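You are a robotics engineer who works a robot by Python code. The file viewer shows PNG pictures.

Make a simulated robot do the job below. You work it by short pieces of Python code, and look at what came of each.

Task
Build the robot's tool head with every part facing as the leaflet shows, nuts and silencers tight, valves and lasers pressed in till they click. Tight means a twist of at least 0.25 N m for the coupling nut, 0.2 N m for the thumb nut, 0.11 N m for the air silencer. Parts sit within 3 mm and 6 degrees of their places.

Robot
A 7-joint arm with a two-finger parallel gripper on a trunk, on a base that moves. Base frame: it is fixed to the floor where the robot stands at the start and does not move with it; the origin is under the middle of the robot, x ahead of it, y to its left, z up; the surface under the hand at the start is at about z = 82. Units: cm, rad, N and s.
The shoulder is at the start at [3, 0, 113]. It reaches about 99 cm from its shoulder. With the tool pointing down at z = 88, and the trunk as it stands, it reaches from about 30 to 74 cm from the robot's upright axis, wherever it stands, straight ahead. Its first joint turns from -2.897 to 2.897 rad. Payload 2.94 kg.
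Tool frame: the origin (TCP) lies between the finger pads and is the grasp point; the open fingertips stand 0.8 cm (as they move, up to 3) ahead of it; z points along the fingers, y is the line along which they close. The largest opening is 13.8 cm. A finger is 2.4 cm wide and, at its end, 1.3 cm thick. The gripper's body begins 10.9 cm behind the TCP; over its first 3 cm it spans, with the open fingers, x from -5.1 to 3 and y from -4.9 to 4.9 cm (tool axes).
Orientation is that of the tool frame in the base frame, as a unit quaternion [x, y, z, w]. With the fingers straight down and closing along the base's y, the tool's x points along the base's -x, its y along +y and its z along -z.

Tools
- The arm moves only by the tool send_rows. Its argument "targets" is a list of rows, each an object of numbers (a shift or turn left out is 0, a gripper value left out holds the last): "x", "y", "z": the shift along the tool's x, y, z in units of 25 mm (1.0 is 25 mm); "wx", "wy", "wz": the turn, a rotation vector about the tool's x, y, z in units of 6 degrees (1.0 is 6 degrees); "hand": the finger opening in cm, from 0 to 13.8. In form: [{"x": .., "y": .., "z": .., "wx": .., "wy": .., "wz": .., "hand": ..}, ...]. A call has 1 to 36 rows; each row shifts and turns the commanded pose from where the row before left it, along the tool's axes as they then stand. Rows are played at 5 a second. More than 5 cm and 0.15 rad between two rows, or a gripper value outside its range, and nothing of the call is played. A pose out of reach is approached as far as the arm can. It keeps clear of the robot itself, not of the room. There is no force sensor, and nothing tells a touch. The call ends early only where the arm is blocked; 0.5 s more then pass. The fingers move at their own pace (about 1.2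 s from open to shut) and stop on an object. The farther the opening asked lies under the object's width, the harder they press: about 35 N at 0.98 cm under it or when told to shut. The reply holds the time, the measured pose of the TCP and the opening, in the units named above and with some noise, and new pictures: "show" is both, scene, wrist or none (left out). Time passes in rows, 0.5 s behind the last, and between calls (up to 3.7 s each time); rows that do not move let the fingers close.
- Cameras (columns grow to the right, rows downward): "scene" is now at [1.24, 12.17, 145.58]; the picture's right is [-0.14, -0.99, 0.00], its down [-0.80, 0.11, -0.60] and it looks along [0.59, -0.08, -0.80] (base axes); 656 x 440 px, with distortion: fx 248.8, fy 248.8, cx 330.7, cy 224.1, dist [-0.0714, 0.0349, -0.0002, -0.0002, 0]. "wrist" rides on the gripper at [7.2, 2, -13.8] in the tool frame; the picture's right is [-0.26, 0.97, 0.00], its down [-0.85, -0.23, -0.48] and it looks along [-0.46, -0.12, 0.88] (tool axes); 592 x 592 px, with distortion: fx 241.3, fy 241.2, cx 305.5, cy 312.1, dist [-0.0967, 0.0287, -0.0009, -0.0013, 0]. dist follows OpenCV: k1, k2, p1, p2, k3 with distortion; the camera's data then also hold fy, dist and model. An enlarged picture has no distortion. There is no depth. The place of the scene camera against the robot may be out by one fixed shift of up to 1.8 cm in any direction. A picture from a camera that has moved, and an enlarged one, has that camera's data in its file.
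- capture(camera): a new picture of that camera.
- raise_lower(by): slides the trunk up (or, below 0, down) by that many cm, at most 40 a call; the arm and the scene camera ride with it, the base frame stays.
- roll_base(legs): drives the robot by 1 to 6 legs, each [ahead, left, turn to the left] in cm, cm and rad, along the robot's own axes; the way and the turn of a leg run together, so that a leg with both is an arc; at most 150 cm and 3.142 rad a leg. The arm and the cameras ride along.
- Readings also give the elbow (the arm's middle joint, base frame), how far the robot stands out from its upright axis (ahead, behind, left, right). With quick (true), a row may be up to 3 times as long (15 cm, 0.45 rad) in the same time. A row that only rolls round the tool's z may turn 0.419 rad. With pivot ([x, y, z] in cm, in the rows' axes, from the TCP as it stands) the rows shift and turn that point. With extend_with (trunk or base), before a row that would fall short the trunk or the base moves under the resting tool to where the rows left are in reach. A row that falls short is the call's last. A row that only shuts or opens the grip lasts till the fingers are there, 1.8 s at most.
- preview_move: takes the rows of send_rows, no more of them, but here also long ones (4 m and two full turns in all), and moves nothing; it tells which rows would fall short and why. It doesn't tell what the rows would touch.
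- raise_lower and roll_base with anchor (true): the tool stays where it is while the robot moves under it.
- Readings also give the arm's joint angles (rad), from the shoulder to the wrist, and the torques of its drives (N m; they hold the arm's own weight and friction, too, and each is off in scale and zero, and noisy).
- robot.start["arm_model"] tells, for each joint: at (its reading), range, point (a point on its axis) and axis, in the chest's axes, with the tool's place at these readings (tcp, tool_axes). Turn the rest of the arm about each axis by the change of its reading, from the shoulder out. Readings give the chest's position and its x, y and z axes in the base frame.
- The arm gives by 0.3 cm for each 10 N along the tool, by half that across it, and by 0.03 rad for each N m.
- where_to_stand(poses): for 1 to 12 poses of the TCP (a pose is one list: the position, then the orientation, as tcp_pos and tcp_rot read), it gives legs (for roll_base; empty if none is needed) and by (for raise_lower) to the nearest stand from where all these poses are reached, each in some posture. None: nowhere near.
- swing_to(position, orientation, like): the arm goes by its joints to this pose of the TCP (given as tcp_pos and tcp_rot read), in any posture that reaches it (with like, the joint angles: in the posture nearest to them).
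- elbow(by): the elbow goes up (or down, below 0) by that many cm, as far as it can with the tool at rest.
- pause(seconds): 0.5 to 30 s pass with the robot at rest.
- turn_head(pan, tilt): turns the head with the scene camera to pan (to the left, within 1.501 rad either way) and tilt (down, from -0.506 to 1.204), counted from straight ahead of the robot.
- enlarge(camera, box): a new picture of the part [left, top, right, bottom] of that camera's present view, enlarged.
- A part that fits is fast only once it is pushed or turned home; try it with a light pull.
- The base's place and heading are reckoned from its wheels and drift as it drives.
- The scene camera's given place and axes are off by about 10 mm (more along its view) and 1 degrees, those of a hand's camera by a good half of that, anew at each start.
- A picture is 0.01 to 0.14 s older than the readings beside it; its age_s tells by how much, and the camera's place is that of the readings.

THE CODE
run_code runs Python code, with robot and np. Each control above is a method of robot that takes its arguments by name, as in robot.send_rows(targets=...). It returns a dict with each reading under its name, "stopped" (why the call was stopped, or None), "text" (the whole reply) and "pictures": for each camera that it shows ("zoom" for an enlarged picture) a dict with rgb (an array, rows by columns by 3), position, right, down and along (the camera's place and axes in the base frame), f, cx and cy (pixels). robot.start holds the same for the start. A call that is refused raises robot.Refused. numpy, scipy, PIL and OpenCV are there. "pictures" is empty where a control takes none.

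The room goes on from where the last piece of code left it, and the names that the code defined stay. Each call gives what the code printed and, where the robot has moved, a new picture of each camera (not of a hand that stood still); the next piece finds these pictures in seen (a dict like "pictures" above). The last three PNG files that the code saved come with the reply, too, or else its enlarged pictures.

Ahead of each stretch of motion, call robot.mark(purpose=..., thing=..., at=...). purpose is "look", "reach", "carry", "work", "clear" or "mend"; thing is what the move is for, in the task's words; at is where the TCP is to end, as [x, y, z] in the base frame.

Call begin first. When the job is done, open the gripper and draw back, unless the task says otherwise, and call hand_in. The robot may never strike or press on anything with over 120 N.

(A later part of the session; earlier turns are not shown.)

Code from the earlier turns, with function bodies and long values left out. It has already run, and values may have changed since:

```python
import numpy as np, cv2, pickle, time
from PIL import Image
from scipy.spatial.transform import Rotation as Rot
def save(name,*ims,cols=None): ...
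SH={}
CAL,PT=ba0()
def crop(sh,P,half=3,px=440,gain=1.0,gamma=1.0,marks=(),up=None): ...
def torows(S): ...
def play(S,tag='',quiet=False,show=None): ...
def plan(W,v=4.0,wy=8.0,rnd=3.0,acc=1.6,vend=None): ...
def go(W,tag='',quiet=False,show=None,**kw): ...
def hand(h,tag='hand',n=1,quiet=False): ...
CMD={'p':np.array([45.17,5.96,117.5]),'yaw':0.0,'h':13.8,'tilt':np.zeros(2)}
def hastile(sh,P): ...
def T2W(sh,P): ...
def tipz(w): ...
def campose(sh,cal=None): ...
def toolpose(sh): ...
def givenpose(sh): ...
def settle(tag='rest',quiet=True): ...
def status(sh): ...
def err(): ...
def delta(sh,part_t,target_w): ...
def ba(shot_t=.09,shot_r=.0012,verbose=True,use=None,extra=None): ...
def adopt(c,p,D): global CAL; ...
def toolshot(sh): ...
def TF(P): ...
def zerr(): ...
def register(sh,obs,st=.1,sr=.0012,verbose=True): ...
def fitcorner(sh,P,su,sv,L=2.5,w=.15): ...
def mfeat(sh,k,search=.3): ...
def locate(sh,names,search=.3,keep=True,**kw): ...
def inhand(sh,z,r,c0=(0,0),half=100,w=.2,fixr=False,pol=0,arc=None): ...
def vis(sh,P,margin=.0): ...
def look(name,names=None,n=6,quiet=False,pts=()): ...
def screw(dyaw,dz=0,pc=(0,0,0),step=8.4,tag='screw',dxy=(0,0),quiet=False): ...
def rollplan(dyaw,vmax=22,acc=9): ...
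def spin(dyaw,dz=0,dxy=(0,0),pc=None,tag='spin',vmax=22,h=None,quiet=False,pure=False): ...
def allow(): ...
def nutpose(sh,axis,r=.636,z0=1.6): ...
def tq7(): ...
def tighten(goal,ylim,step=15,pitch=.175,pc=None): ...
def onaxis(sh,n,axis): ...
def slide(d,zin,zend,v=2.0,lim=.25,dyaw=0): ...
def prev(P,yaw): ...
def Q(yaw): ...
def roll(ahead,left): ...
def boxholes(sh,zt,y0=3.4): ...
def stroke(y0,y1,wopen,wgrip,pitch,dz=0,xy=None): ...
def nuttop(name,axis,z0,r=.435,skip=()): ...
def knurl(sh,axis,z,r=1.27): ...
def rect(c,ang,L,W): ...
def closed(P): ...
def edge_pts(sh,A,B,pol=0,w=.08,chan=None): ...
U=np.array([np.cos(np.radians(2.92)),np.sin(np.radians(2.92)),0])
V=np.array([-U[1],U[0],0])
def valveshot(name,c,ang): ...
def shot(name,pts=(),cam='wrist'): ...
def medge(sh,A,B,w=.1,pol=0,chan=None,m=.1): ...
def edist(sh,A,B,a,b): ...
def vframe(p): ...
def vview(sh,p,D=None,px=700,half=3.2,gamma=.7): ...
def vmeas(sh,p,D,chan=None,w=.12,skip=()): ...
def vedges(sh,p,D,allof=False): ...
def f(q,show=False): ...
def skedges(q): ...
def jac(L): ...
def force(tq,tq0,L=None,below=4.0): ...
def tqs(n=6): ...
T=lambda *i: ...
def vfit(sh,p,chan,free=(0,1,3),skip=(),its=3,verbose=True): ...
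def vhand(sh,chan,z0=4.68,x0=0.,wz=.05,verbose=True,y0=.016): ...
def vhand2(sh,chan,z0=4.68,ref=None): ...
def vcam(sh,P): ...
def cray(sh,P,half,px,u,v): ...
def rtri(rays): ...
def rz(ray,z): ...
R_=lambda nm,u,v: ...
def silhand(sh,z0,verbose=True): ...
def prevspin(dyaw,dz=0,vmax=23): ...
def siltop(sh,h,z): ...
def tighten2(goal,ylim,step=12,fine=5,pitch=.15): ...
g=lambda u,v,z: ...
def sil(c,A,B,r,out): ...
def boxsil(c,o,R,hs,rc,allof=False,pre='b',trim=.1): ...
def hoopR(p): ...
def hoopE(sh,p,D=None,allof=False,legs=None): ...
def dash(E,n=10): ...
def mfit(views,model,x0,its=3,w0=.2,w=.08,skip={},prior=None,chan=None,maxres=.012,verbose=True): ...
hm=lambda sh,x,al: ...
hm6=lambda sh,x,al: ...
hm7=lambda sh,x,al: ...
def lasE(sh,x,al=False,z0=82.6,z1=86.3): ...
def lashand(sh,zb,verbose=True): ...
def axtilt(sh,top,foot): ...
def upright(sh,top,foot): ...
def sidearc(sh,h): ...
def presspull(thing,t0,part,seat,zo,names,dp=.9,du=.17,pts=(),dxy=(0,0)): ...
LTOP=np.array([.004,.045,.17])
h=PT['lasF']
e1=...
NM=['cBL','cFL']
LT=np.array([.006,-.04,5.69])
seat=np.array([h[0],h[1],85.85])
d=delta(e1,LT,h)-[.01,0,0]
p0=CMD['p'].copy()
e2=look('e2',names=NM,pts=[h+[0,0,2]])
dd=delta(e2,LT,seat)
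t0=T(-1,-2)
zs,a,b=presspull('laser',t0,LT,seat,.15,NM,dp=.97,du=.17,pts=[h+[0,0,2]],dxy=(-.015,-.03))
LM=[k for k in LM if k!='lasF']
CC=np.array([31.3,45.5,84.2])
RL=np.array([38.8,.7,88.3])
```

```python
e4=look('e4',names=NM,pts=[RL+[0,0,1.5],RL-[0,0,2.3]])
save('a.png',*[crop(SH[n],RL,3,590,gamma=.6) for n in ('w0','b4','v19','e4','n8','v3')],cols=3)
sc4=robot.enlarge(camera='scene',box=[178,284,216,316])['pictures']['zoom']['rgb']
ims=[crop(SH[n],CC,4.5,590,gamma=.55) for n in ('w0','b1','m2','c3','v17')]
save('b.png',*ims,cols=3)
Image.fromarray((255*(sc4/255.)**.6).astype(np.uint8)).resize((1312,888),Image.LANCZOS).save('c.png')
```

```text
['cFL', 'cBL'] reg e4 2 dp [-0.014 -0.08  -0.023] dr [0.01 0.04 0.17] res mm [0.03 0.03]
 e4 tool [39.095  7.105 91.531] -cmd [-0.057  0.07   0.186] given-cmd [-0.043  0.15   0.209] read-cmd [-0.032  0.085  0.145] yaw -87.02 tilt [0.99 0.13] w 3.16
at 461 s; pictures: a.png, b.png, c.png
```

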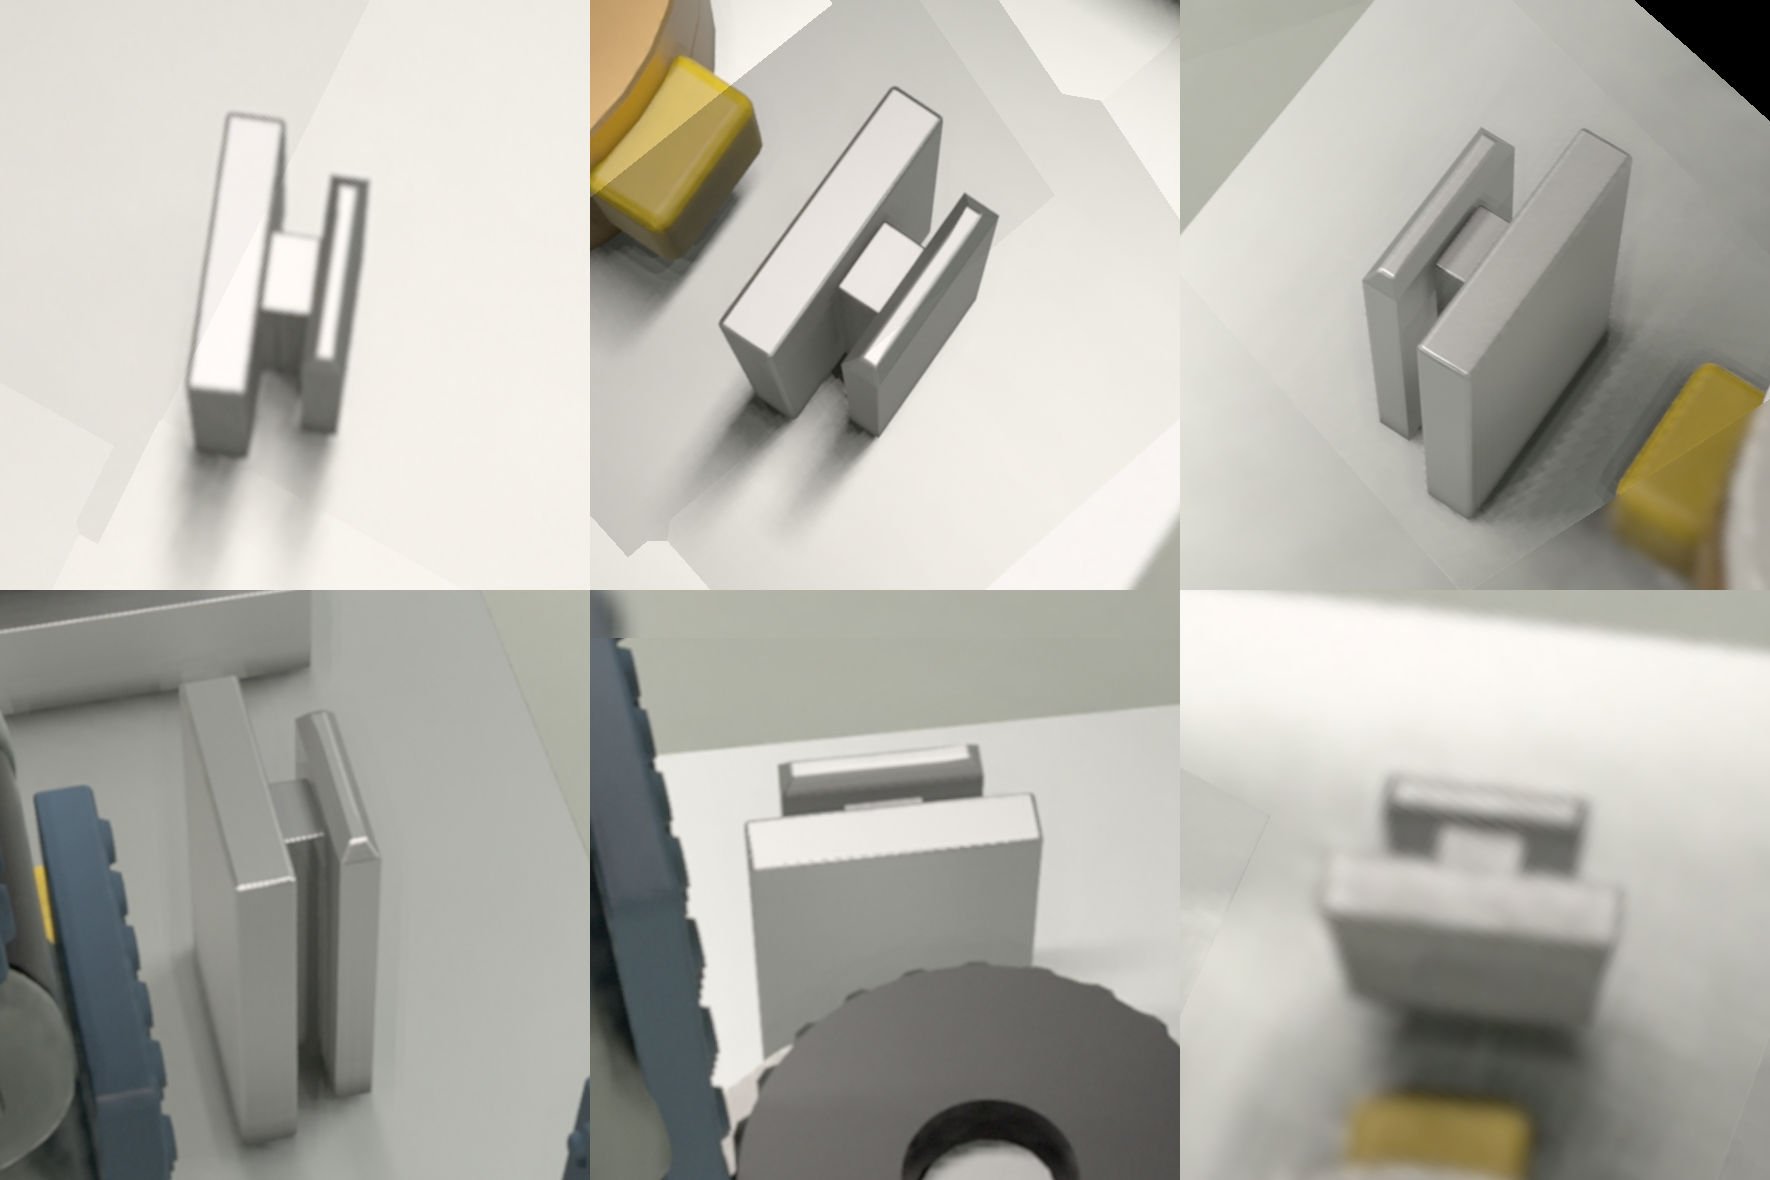

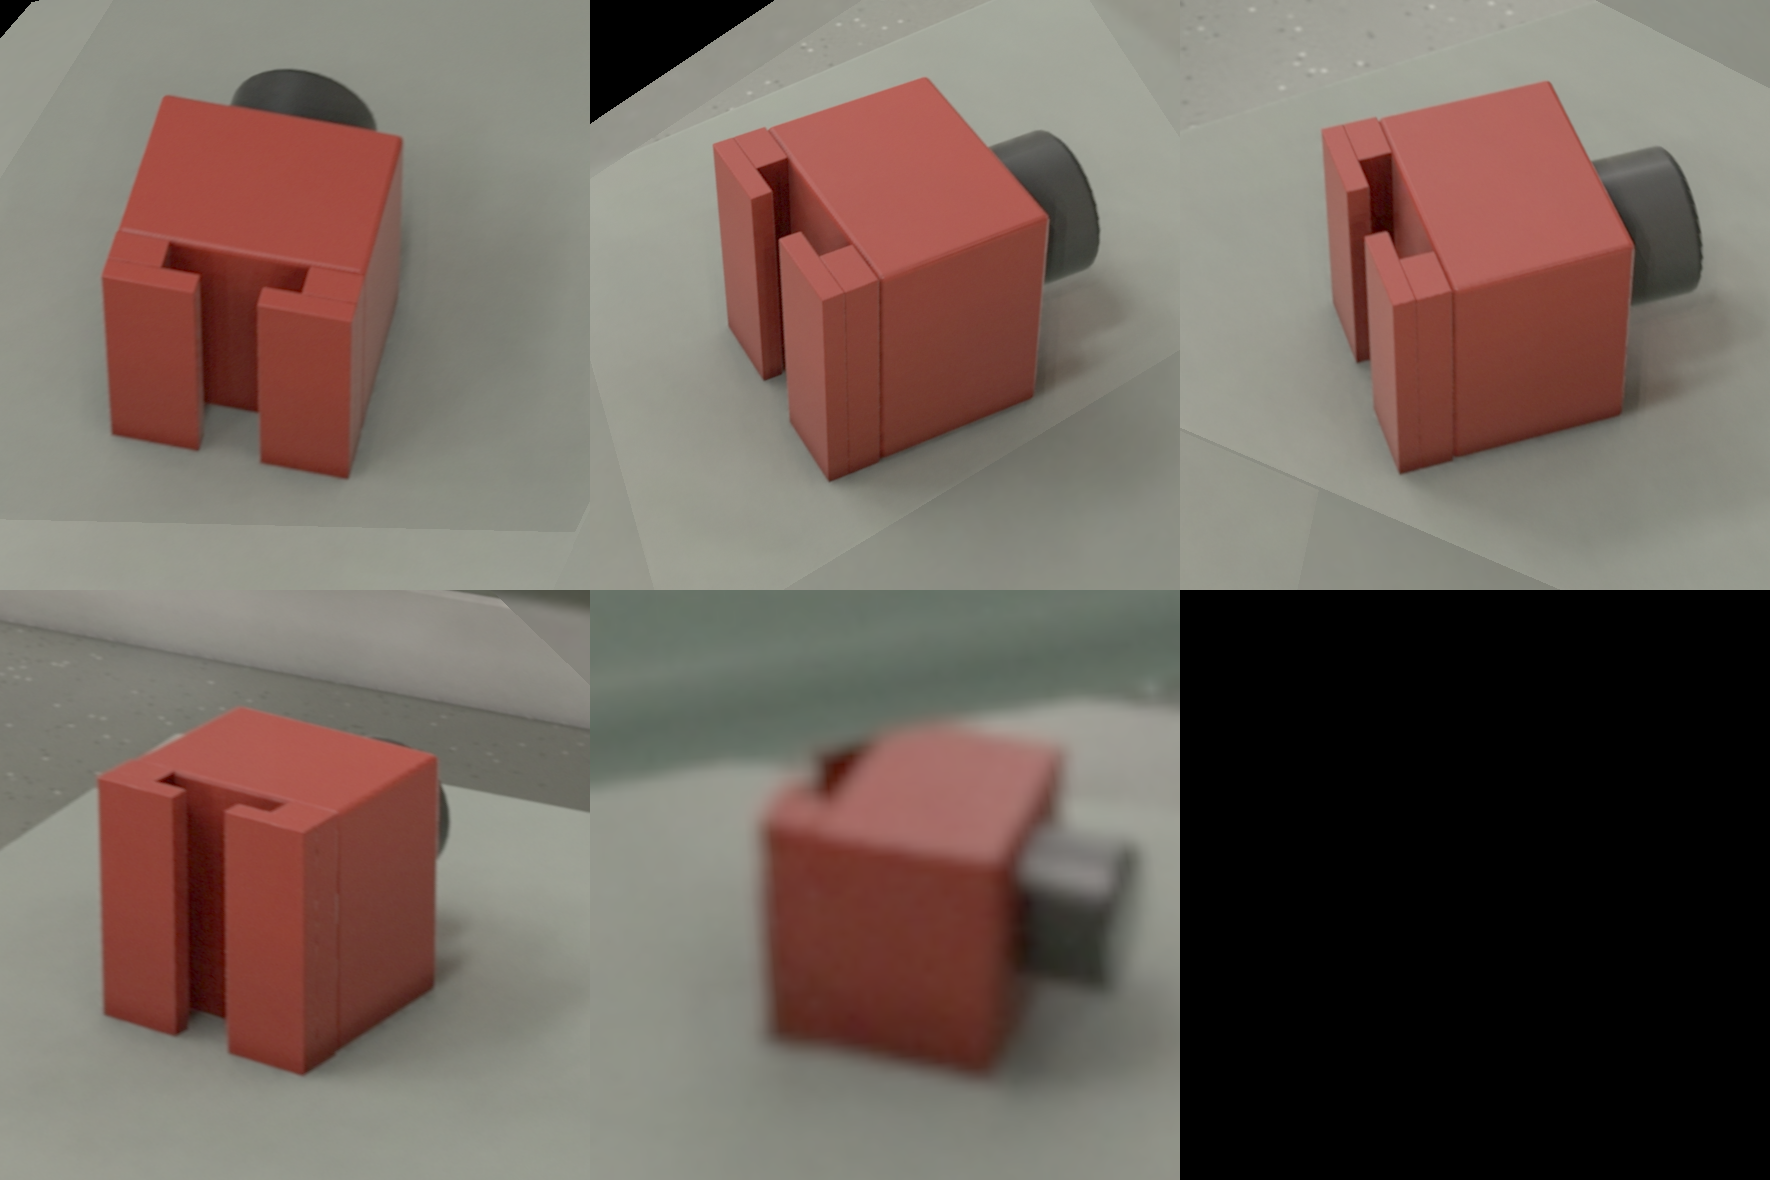

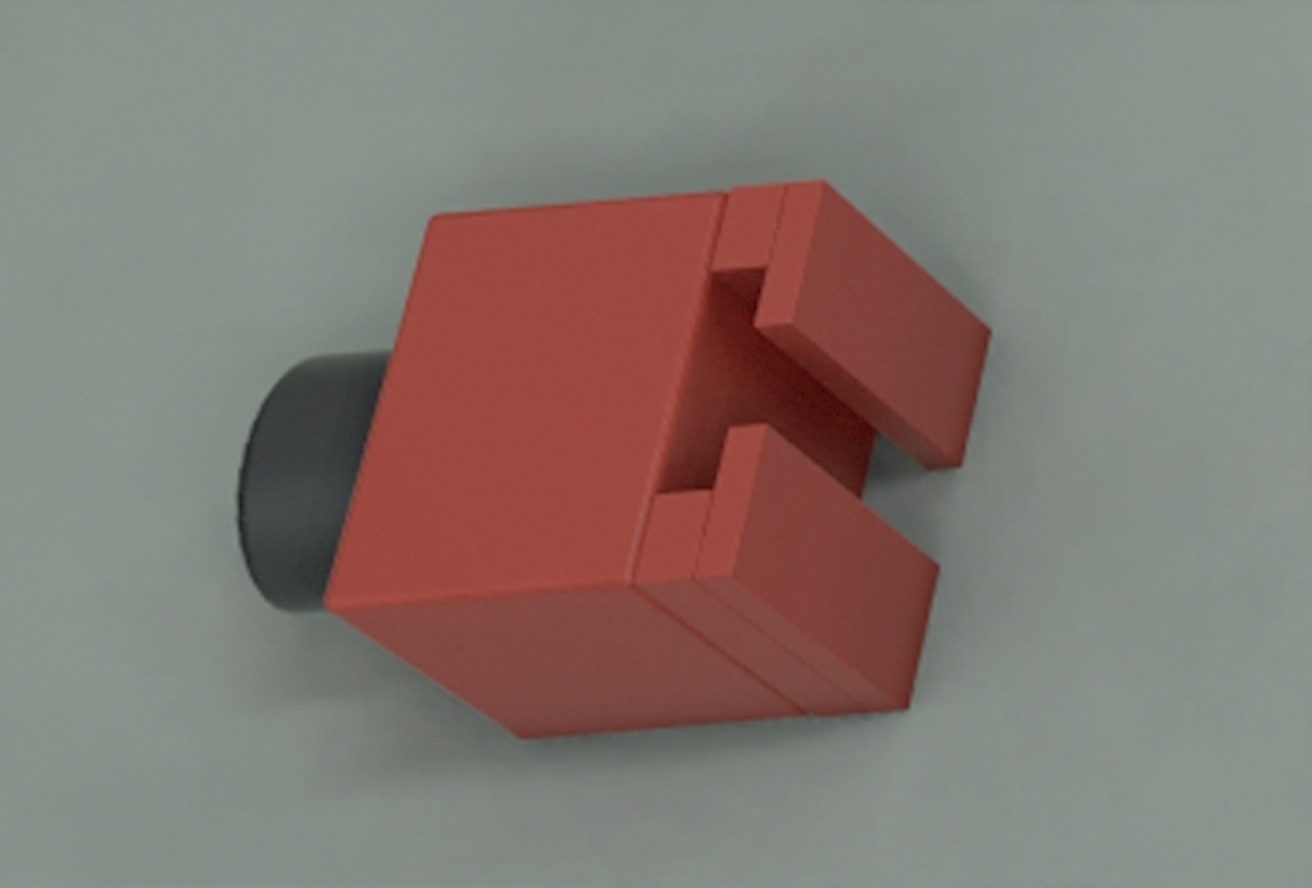

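```python
RC=lambda nm,u,v:cray(SH[nm],CC,4.5,590,u%590,v%590)
obs={'backL':[('w0',103,274),('b1',713,144),('m2',1322,130),('c3',98,779)],
'backR':[('w0',352,320),('b1',825,300),('m2',1396,305),('c3',303,833)],
'frontL':[('w0',165,97),('b1',926,77),('m2',1550,81),('c3',240,708)],
'frontR':[('w0',403,138),('b1',1048,215),('m2',1633,245),('c3',437,755)],
'lipL':[('w0',197,290),('b1',753,199),('m2',1349,192),('c3',173,797)],
'lipR':[('w0',259,305),('b1',780,239),('m2',1366,238),('c3',225,812)],
'lipLin':[('w0',200,274),('b1',772,193),('m2',1369,187),('c3',186,789)],
'chL':[('w0',170,243),('b1',787,157),('m2',1392,152),('c3',174,773)],
'chR':[('w0',310,267),('b1',853,246),('m2',1433,253),('c3',288,802)],
'botR':[('w0',349,478),('b1',829,481),('m2',1400,473),('c3',304,1075)]}
CP={}
for k,o in obs.items(): CP[k],e=rtri([RC(*x) for x in o]); print(k,np.round(CP[k],3),e)
by=CP['backR']-CP['backL']; by[2]=0; print(np.linalg.norm(by)); by/=np.linalg.norm(by); bx=np.array([by[1],-by[0],0]); o_=(CP['backL']+CP['backR'])/2
print('slot faces',np.degrees(np.arctan2(bx[1],bx[0])),o_)
for k in CP: print(k,np.round([(CP[k]-o_)@bx,(CP[k]-o_)@by,CP[k][2]-81.87],3))
RR=lambda nm,u,v:cray(SH[nm],RL,3,590,u%590,v%590)
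obs={'pl_fl':[('w0',245,392),('b4',772,358),('e4',293,878),('n8',1032,794)],
'pl_bl':[('w0',189,385),('b4',720,323),('v19',1632,157),('e4',236,889),('n8',1042,839)],
'pl_br':[('w0',227,113),('b4',894,87),('v19',1469,376),('e4',180,685),('n8',751,870)],
'pl_fr':[('w0',284,120),('b4',942,118),('v19',1420,346),('e4',237,677),('n8',746,823)],
'fl_fl':[('w0',339,376),('b4',877,380),('v19',1481,128),('e4',380,858),('n8',979,745)],
'fl_fr':[('w0',370,180),('b4',998,215),('v19',1364,281),('e4',333,713),('n8',779,765)],
'fl_bl':[('b4',843,359),('v19',1514,148),('e4',342,864)],
'fl_br':[('w0',331,176),('b4',965,194),('v19',1396,300),('e4',296,719)],
'fl_topl':[('w0',325,359),('b4',870,363),('v19',1488,137),('e4',357,842),('n8',968,752)]}
RP={}
for k,o in obs.items():
    RP[k],e=rtri([RR(*x) for x in o]); q=RP[k]-PT['ptop']; print(k,np.round(RP[k],3),e,np.round([q[:2]@U[:2],q[:2]@V[:2],RP[k][2]-85.85],3))
```

```text
backL [28.673 44.068 85.916] [0.033 0.028 0.039 0.02 ]
backR [32.421 43.831 85.906] [0.015 0.018 0.033 0.002]
frontL [28.954 47.712 85.882] [0.03  0.027 0.036 0.028]
frontR [32.666 47.432 85.941] [0.028 0.041 0.032 0.016]
lipL [30.09  43.978 85.94 ] [0.026 0.015 0.033 0.005]
lipR [31.039 43.891 85.921] [0.015 0.026 0.038 0.011]
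lipLin [30.102 44.29  85.942] [0.033 0.009 0.037 0.021]
chL [29.526 44.866 85.905] [0.014 0.038 0.02  0.017]
chR [31.666 44.71  85.906] [0.021 0.025 0.052 0.025]
botR [32.434 43.798 81.989] [0.021 0.015 0.023 0.026]
3.756086665345475
slot faces -93.61300434111722 [30.547 43.95  85.911]
backL [ 0.    -1.878  4.046]
backR [0.    1.878 4.036]
frontL [-3.655 -1.827  4.012]
frontR [-3.609  1.895  4.071]
lipL [ 0.001 -0.458  4.07 ]
lipR [0.028 0.495 4.051]
lipLin [-0.312 -0.465  4.072]
chL [-0.851 -1.077  4.035]
chR [-0.829  1.068  4.036]
botR [0.032 1.893 0.119]
pl_fl [39.034  2.071 90.026] [0.015 0.014 0.015 0.023] [-5.783  1.359  4.176]
pl_bl [39.585  2.116 90.043] [0.02  0.008 0.011 0.005 0.014] [-5.23   1.376  4.193]
pl_br [39.732 -0.617 90.032] [0.022 0.012 0.029 0.013 0.013] [-5.223 -1.361  4.182]
pl_fr [39.179 -0.649 90.025] [0.027 0.01  0.023 0.024 0.009] [-5.777 -1.365  4.175]
fl_fl [38.163  1.657 89.704] [0.015 0.052 0.016 0.023 0.019] [-6.674  0.99   3.854]
fl_fr [38.249 -0.314 89.681] [0.009 0.008 0.004 0.006 0.01 ] [-6.688 -0.983  3.831]
fl_bl [38.534  1.668 89.697] [0.029 0.009 0.025] [-6.303  0.983  3.847]
fl_br [38.624 -0.288 89.686] [0.009 0.007 0.007 0.005] [-6.313 -0.975  3.836]
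fl_topl [38.329  1.55  89.83 ] [0.005 0.013 0.027 0.022 0.01 ] [-6.514  0.875  3.98 ]
at 461 s; pictures: none, as the robot has not moved
```

```python
CD=dict(W=3.8,L=3.65,H=4.02)
def camfr(p):
    """origin: middle of the back face's bottom edge; x points out of the slot, z up"""
    return np.array(p[:3]),hoopR(p)
def lensE(sh,x,al=False):
    c,_=campose(sh); o,R=camfr([30.547,43.95,81.87,-93.6,0,0]); A=o+R@[-4.0,x[2],x[0]]; B=o+R@[-4.7,x[2],x[0]]; n=np.cross(A-c,R[:,0])
    n=n*np.sign(n[2]); return {('lens',sd):sil(c,A,B,x[1],n*sd) for sd in (-1,1)}
x=mfit([SH['b1'],SH['m2']],lensE,[2.2,1.1,0],w0=.3,prior=np.array([.001,.001,1]))
save('b.png',*[crop(SH[n],CC,4.5,590,gamma=.55,marks=dash(lensE(SH[n],x),4)) for n in ('b1','m2','w0')],cols=3)
# leaflet, last two panels, as the hand camera sees them now
zz=robot.enlarge(camera='wrist',box=[530,130,592,330])['pictures']['zoom']['rgb']; print(zz.shape)
LF=lambda y,z:np.array([65.7+(z-82)*.585,y,z])
print([(n,np.round(campose(sh)[0],0).tolist()) for n,sh in SH.items() if vis(sh,LF(26,86)) and hastile(sh,LF(26,86))])
```

```text
[2.233 1.199 0.001]
  b1 {'lens.-1': [-0.0, -0.03], 'lens.1': [-0.01, -0.01]}
  m2 {'lens.-1': [0.0, 0.02], 'lens.1': [0.05, 0.05]}
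(592, 592, 3)
[('s0', [-0.0, 13.0, 146.0])]
at 461 s; pictures: b.png
```

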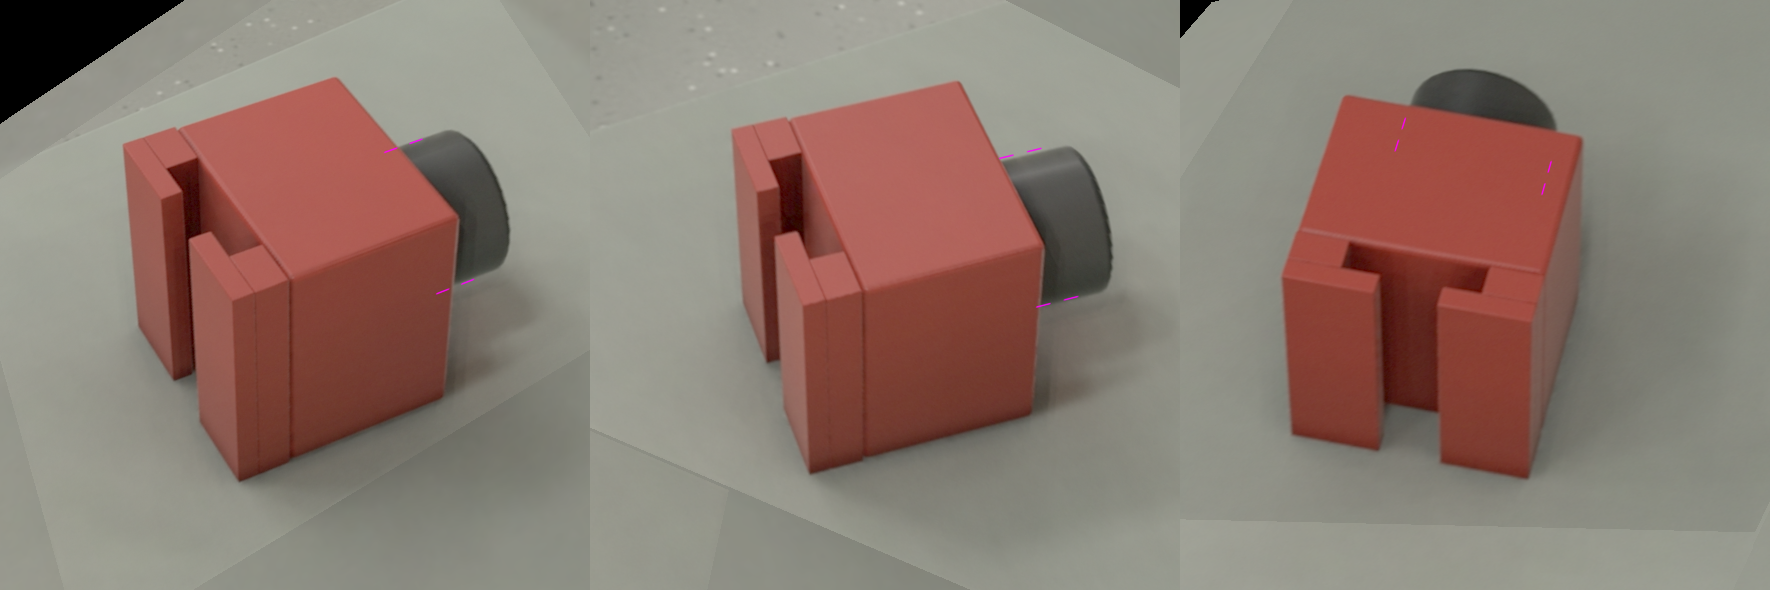

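```python
o,R=camfr([30.547,43.95,81.87,-93.6,0,0]); g=o+R@[-2.0,0,4.66]; print(g)
robot.mark(purpose='reach',thing='camera',at=[float(v) for v in np.round(g,1)])
p0=CMD['p'].copy()
S=plan([dict(z=95.0,v=2.0,r=.4),dict(p=[p0[0]-.5,p0[1]+1.5,97.8],tilt=np.zeros(2),h=5.3),dict(p=[33.5,32,96.5],yaw=-91.5),dict(p=[g[0]+.05,g[1]-.1,92.6],yaw=-93.9,v=2.5,r=1.2),dict(z=90.0,v=1.4)])
for s_ in S: print(np.round(s_[0],2),round(s_[1],1),s_[2])
pr=robot.preview_move(targets=torows(S))['text'][:300]; print(pr)
def camE(sh,p,al=False,D=CD):
    o,R=camfr(p); c,_=campose(sh); W=lambda *x:o+R@np.array(x,float); w=D['W']/2; L=D['L']; H=D['H']; cp=(c-o)@R; E={}
    for s in (-1,1):
        E['backtop',s]=(W(0,s*.55,H),W(0,s*(w-.08),H))
        E['chan',s]=(W(-.32,s*.5,H),W(-.32,s*1.03,H))
        if al or s*cp[1]<w: E['sidetop',s]=(W(-1.0,s*(w-.01),H-.02),W(-L+.15,s*(w-.01),H-.02))
        if al or s*cp[1]<w: E['frontv',s]=(W(-L+.02,s*(w-.01),.2),W(-L+.02,s*(w-.01),1.5))
    E['chanfront',0]=(W(-.85,-1.0,H-.02),W(-.85,1.0,H-.02))
    E['fronttop',0]=(W(-L+.02,-1.6,H-.02),W(-L+.02,1.6,H-.02))
    for s in (-1,1): E['frontbot',s]=(W(-L+.02,s*1.3,.02),W(-L+.02,s*1.8,.02))
    return E
if pr.startswith('every'):
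    play(S,'over camera'); settle()
    f1=look('f1',names=['cFL','cBL'],pts=[o+R@v for v in ([0,0,4],[-3.6,0,4],[-4.5,0,1],[-2,1.9,2],[-2,-1.9,2])])
    save('b.png',crop(f1,o+R@[-2.2,0,2.5],4,1200,gamma=.55,marks=dash(camE(f1,[30.547,43.95,81.87,-93.6,0,0]),6)))
```

```text
[30.673 45.946 86.53 ]
[39.15  7.03 92.59] -87.3 None
[39.15  7.03 94.55] -87.3 None
[38.85  7.96 96.69] -87.3 4.465077377924381
[38.13 10.92 97.67] -87.7 5.3
[37.29 14.73 97.46] -88.4 None
[36.46 18.54 97.25] -89.1 None
[35.62 22.35 97.03] -89.8 None
[34.78 26.15 96.82] -90.5 None
[33.96 29.91 96.6 ] -91.1 None
[33.38 32.64 96.22] -91.6 None
[32.91 34.96 95.67] -92.0 None
[32.44 37.27 95.02] -92.4 None
[31.98 39.57 94.37] -92.8 None
[31.52 41.88 93.72] -93.2 None
[31.06 44.18 93.07] -93.6 None
[30.76 45.64 92.26] -93.9 None
[30.72 45.85 91.05] -93.9 None
[30.72 45.85 90.  ] -93.9 None
every row is in reach
over camera t=465.7 p [30.41 45.87 90.14] err [-0.313  0.024  0.14 ] yaw -93.9 (+0.17) tilt [0.17 0.16] w 5.28 j7 2.321 tq [-0.11, -15.7, -2.48, -5.41, -0.02, 0.05, 0.03]
  ['cBL'] reg f1 1 dp [-0.075  0.002 -0.004] dr [-0.02 -0.01 -0.01] res mm [0.]
 f1 tool [30.519 45.886 90.251] -cmd [-0.203  0.04   0.251] given-cmd [-0.128  0.038  0.255] read-cmd [-0.273  0.084  0.17 ] yaw -93.75 tilt [0.15 0.19] w 5.28
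at 466 s; pictures: scene, wrist, b.png
```

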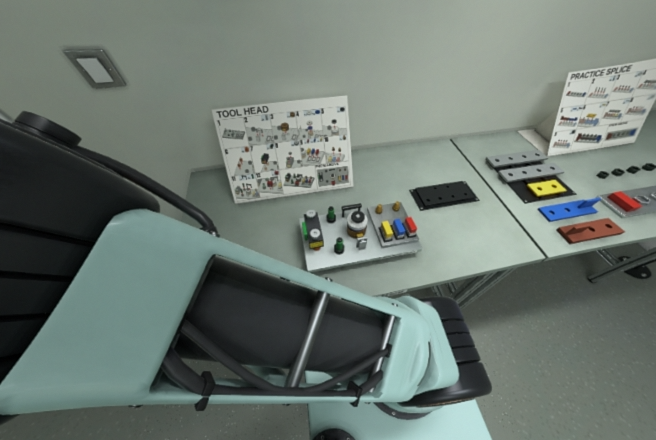

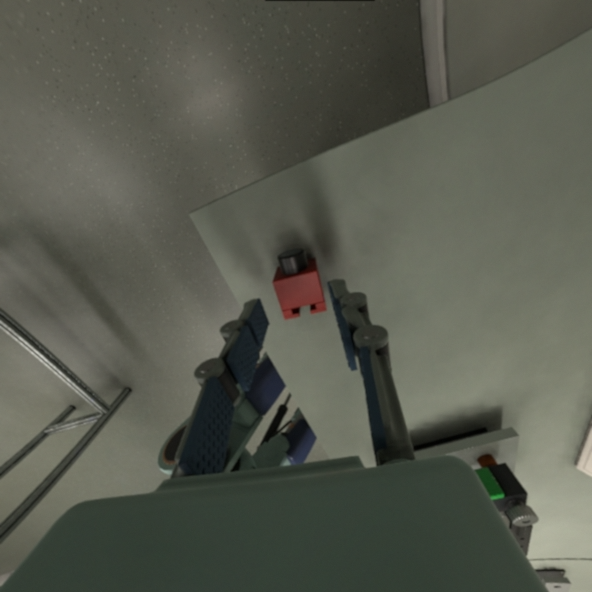

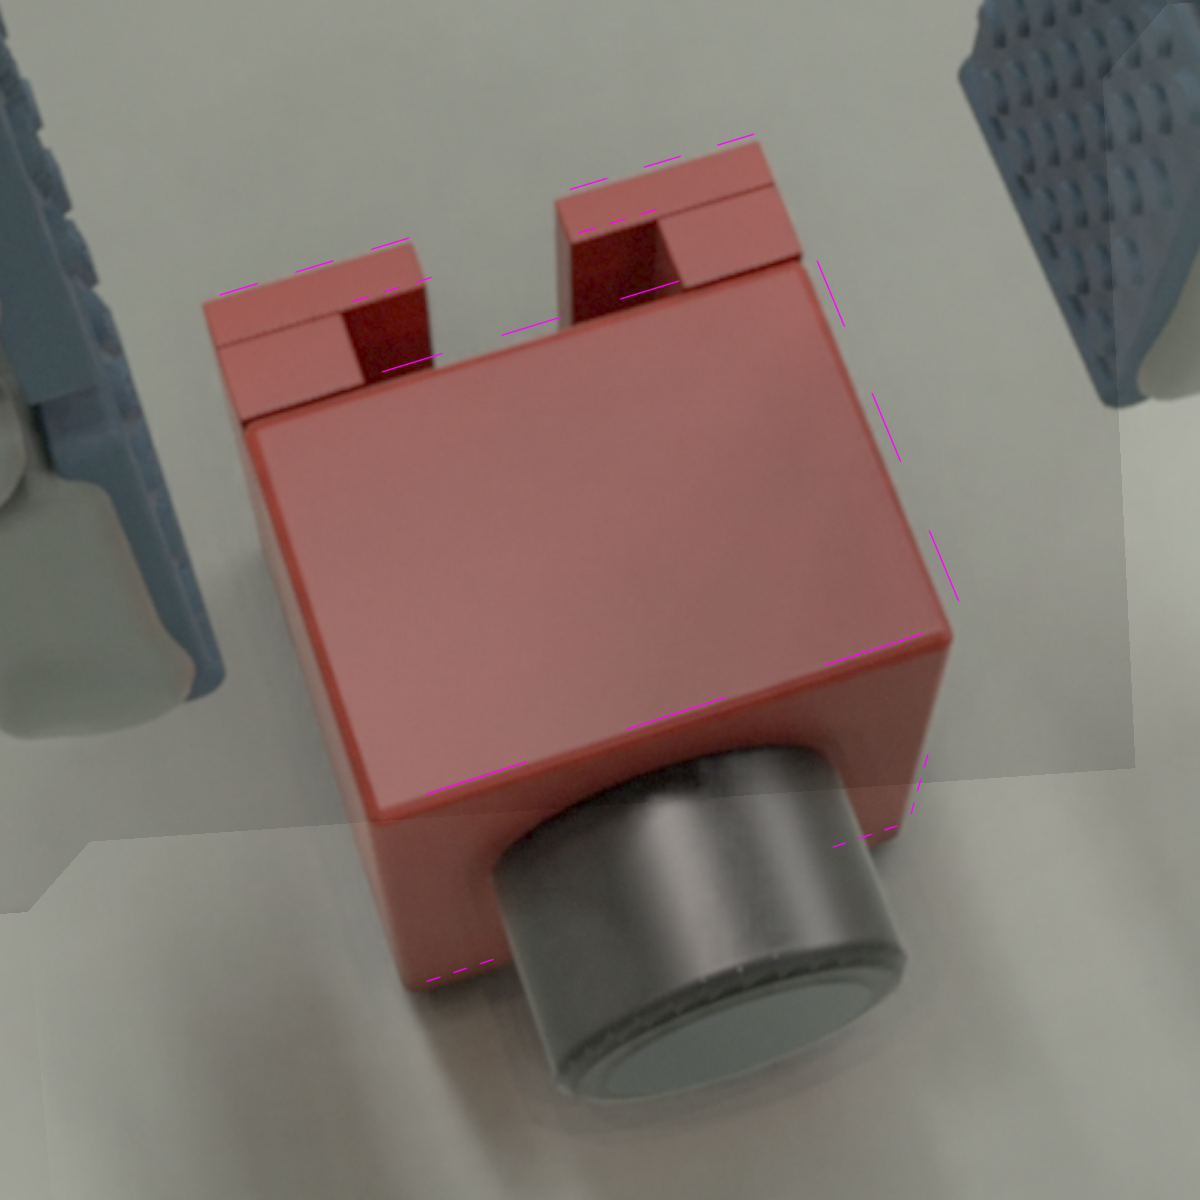

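```python
def camE2(sh,p,D,al=False):
    o,R=camfr(p); c,_=campose(sh); W=lambda *x:o+R@np.array(x,float); w=D['W']/2; L=D['L']; H=D['H']; cp=(c-o)@R; E={}
    for s in (-1,1):
        E['backtop',s]=(W(0,s*.55,H),W(0,s*(w-.08),H))
        E['chan',s]=(W(-D['lip'],s*.5,H),W(-D['lip'],s*1.03,H))
        E['chanside',s]=(W(-D['lip']-.03,s*D['ch']/2,H),W(-D['cf']+.03,s*D['ch']/2,H))
        if al or s*cp[1]<w:
            E['sidetop',s]=(W(-1.0,s*(w-.01),H-.01),W(-L+.15,s*(w-.01),H-.01))
            E['frontv',s]=(W(-L+.02,s*(w-.01),.2),W(-L+.02,s*(w-.01),1.7))
    E['chanfront',0]=(W(-D['cf']-.01,-1.0,H-.02),W(-D['cf']-.01,1.0,H-.02))
    for s in (-1,1): E['frontbot',s]=(W(-L+.02,s*1.35,.02),W(-L+.02,s*1.8,.02))
    return E
CD=dict(W=3.8,L=3.65,H=4.0,lip=.32,cf=.85,ch=2.14)
cm=lambda sh,x,al:camE2(sh,[x[0],x[1],81.87,x[2],0,0],dict(W=3.8,H=4.0,L=x[3],lip=x[4],cf=x[5],ch=x[6]),al)
x=mfit([f1],cm,[30.48,44.0,-93.6,3.65,.32,.85,2.14],w0=.1,w=.05,chan=[1,-.3,-.3]); CX=x
save('b.png',crop(f1,o+R@[-2.2,0,2.5],3.5,1000,gamma=.55,marks=dash(cm(f1,x,False),6)))
z1=robot.enlarge(camera='scene',box=[232,168,322,204])['pictures']['zoom']['rgb']
Image.fromarray(z1).resize((1640,1110),Image.LANCZOS).save('a.png')
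z2=robot.enlarge(camera='scene',box=[295,195,428,275])['pictures']['zoom']['rgb']
Image.fromarray(z2).resize((1312,888),Image.LANCZOS).save('c.png')
```

```text
[ 30.603  43.968 -94.306   3.701   0.339   0.895   2.138]
  f1 {'backtop.-1': [-0.0, -0.0], 'chan.-1': [0.0, -0.0], 'chanside.-1': [-0.0, -0.01], 'sidetop.-1': [0.02, 0.01], 'frontv.-1': [0.0, -0.0], 'backtop.1': [0.0, -0.01], 'chan.1': [0.0, -0.0], 'chanside.1': [-0.0, -0.01], 'chanfront.0': [0.0, -0.0], 'frontbot.-1': [0.01, -0.01], 'frontbot.1': [-0.01, 0.0]}
at 466 s; pictures: b.png, a.png, c.png
```

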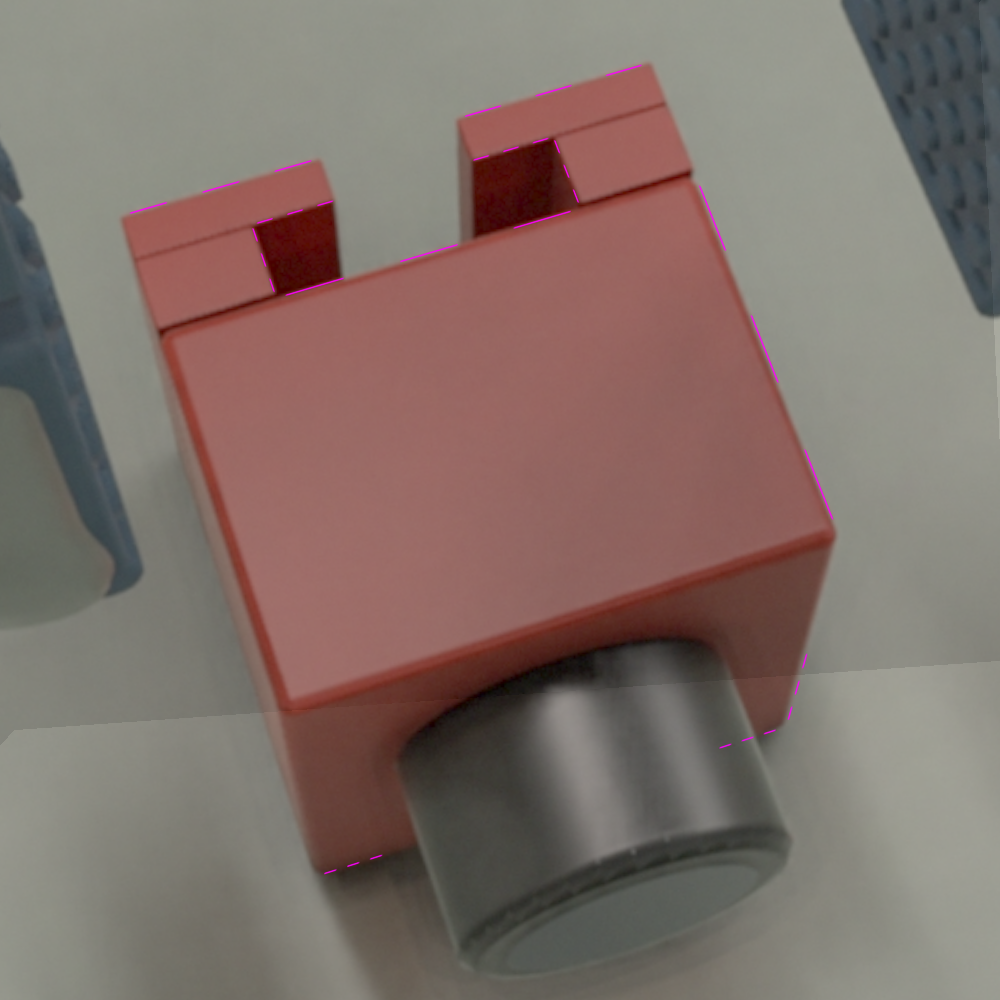

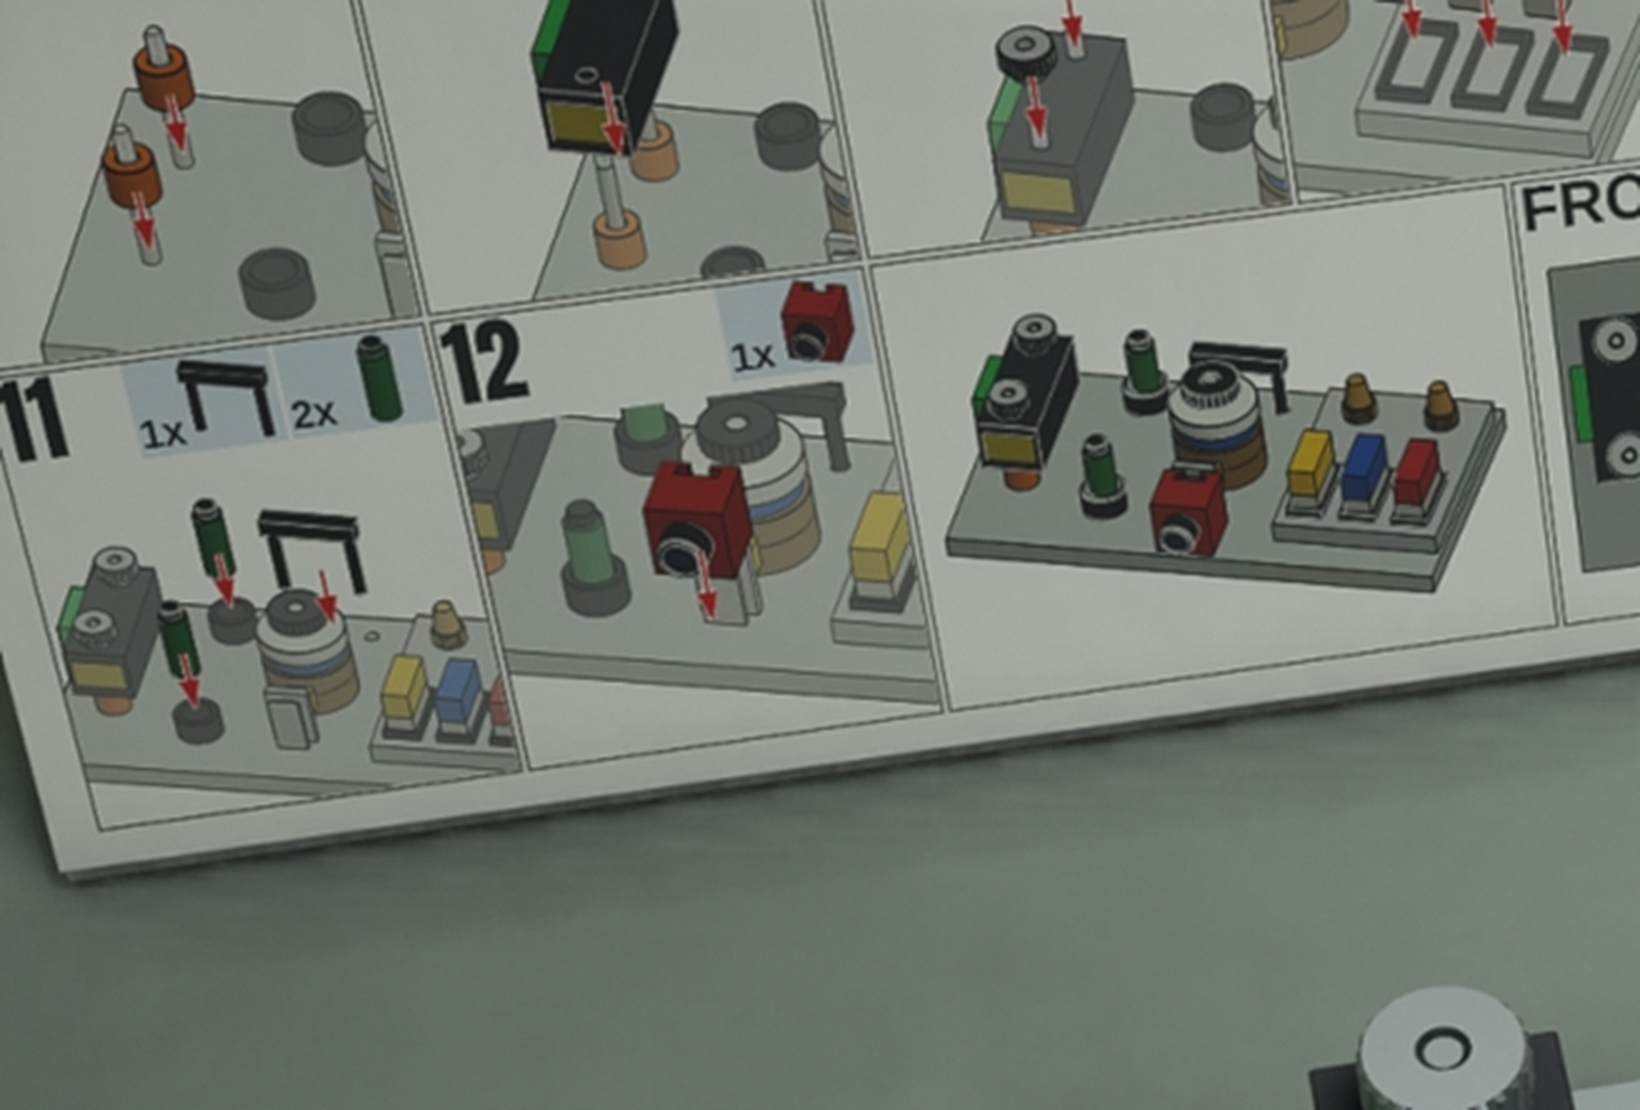

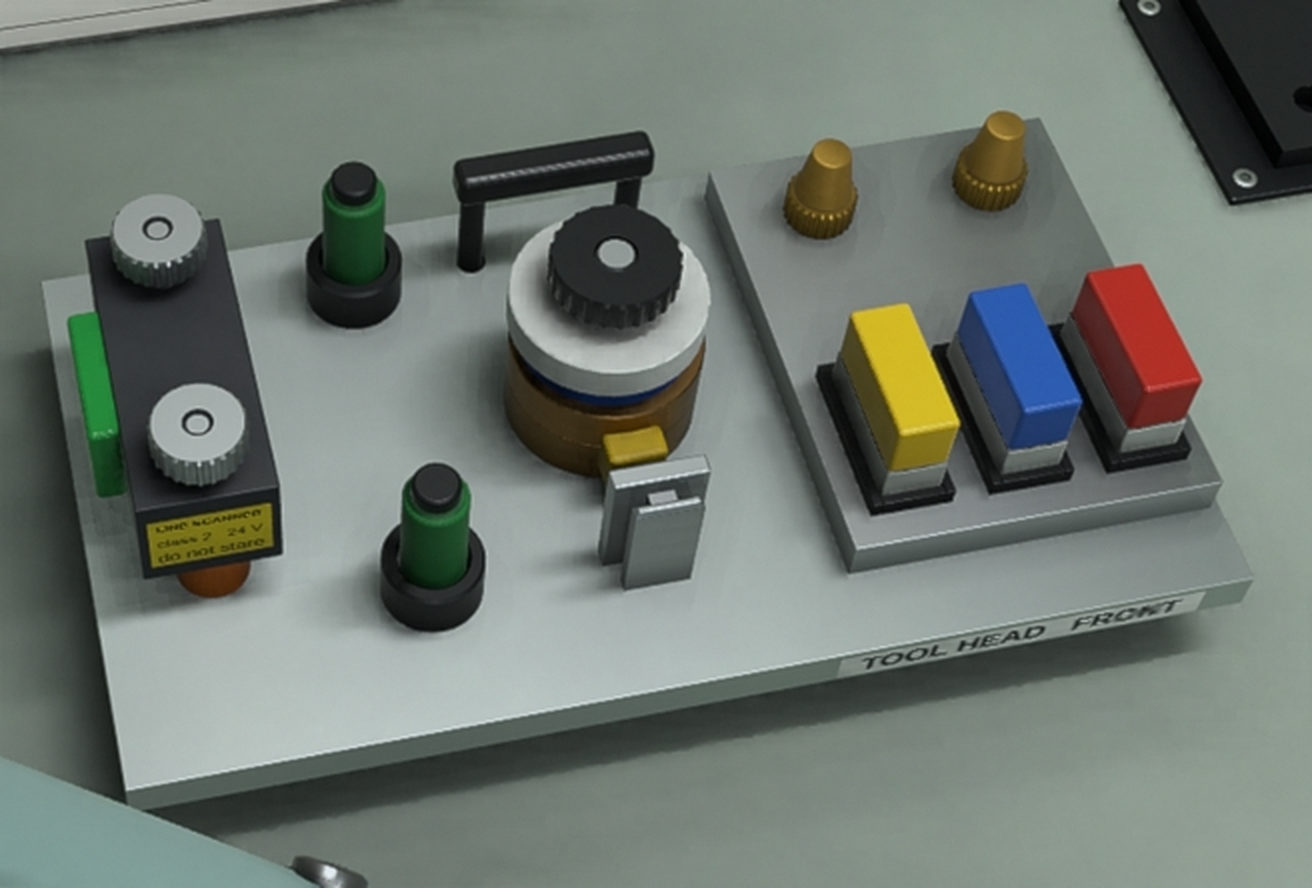

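```python
CD=dict(W=3.8,H=4.0,L=3.7,lip=.34,cf=.895,ch=2.14)
pc=[CX[0],CX[1],81.87,CX[2],0,0]; o,R=camfr(pc); k=o+R@[-2.0,0,4.66-1.8]; d=k-T2W(f1,[0,.016,1.8]); print(d)
go([dict(p=CMD['p']+d*[1,1,.35],yaw=CMD['yaw']+(CX[2]+93.75),v=1.4,r=.4),dict(z=CMD['p'][2]+d[2],v=1.1)],'at camera')
hand(2.75,'grip')
CPTS=([0,0,4],[-3.6,0,4],[-4.5,0,1],[-2,1.9,2],[-2,-1.9,2])
f2=look('f2',names=['cFL','cBL'],pts=[o+R@v for v in CPTS])
def campose_t(sh,x):
    """x: tool x, y, z of the origin, yaw and pitch in the hand"""
    tp,Rt=toolpose(sh); Rv=Rt@np.diag([-1,1,-1.])@Rot.from_euler('ZY',[x[3],x[4]],degrees=True).as_matrix(); ang=np.degrees(np.arctan2(Rv[1,0],Rv[0,0]))
    e=Rot.from_matrix(Rot.from_euler('z',-ang,degrees=True).as_matrix()@Rv).as_euler('xyz',degrees=True)
    return [*T2W(sh,x[:3]),ang,e[0],e[1]]
ch=lambda sh,x,al:camE2(sh,campose_t(sh,x),CD,al)
zb=toolpose(f2)[0][2]-81.87; print(zb)
SKC={n:[('sidetop',-1),('sidetop',1)] for n in ('f2','f3','f4','f5','f6')}
xh=mfit([f2],ch,[-2.0,.016,zb,0,0],w0=.1,w=.05,chan=[1,-.3,-.3],skip=SKC,prior=np.array([.002,.002,.15,.002,.03]))
save('b.png',crop(f2,o+R@[-2.2,0,2.5],3.5,1000,gamma=.55,marks=dash(ch(f2,xh,False),6)))
```

```text
[ 0.213  0.071 -3.721]
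at camera t=467.4 p [30.67 45.8  86.5 ] err [-0.265 -0.117  0.221] yaw -94.5 (+0.32) tilt [0.17 0.16] w 5.28 j7 2.293 tq [0.42, -15.93, -2.52, -4.65, 0.12, -0.03, 0.0]
grip t=468.1 p [30.67 45.79 86.5 ] err [-0.265 -0.127  0.221] yaw -94.5 (+0.32) tilt [0.17 0.16] w 3.81 j7 2.293 tq [0.07, -16.29, -2.88, -4.83, 0.09, -0.02, 0.06]
 f2 tool [30.76  45.837 86.57 ] -cmd [-0.176 -0.08   0.29 ] given-cmd [-0.156 -0.083  0.36 ] read-cmd [-0.195 -0.077  0.221] yaw -94.25 tilt [0.18 0.15] w 3.81
4.6996665634030705
[-1.887  0.037  4.724  0.121 -0.092]
  f2 {'backtop.-1': [0.01, -0.0], 'chan.-1': [-0.0, -0.0], 'chanside.-1': [0.0, -0.0], 'frontv.-1': [0.0, -0.0], 'backtop.1': [-0.0, -0.01], 'chan.1': [0.0, 0.0], 'chanside.1': [0.0, 0.0], 'chanfront.0': [0.0, -0.01], 'frontbot.-1': [-0.01, 0.01], 'frontbot.1': [0.0, 0.0]}
at 468 s; pictures: scene, wrist, b.png
```

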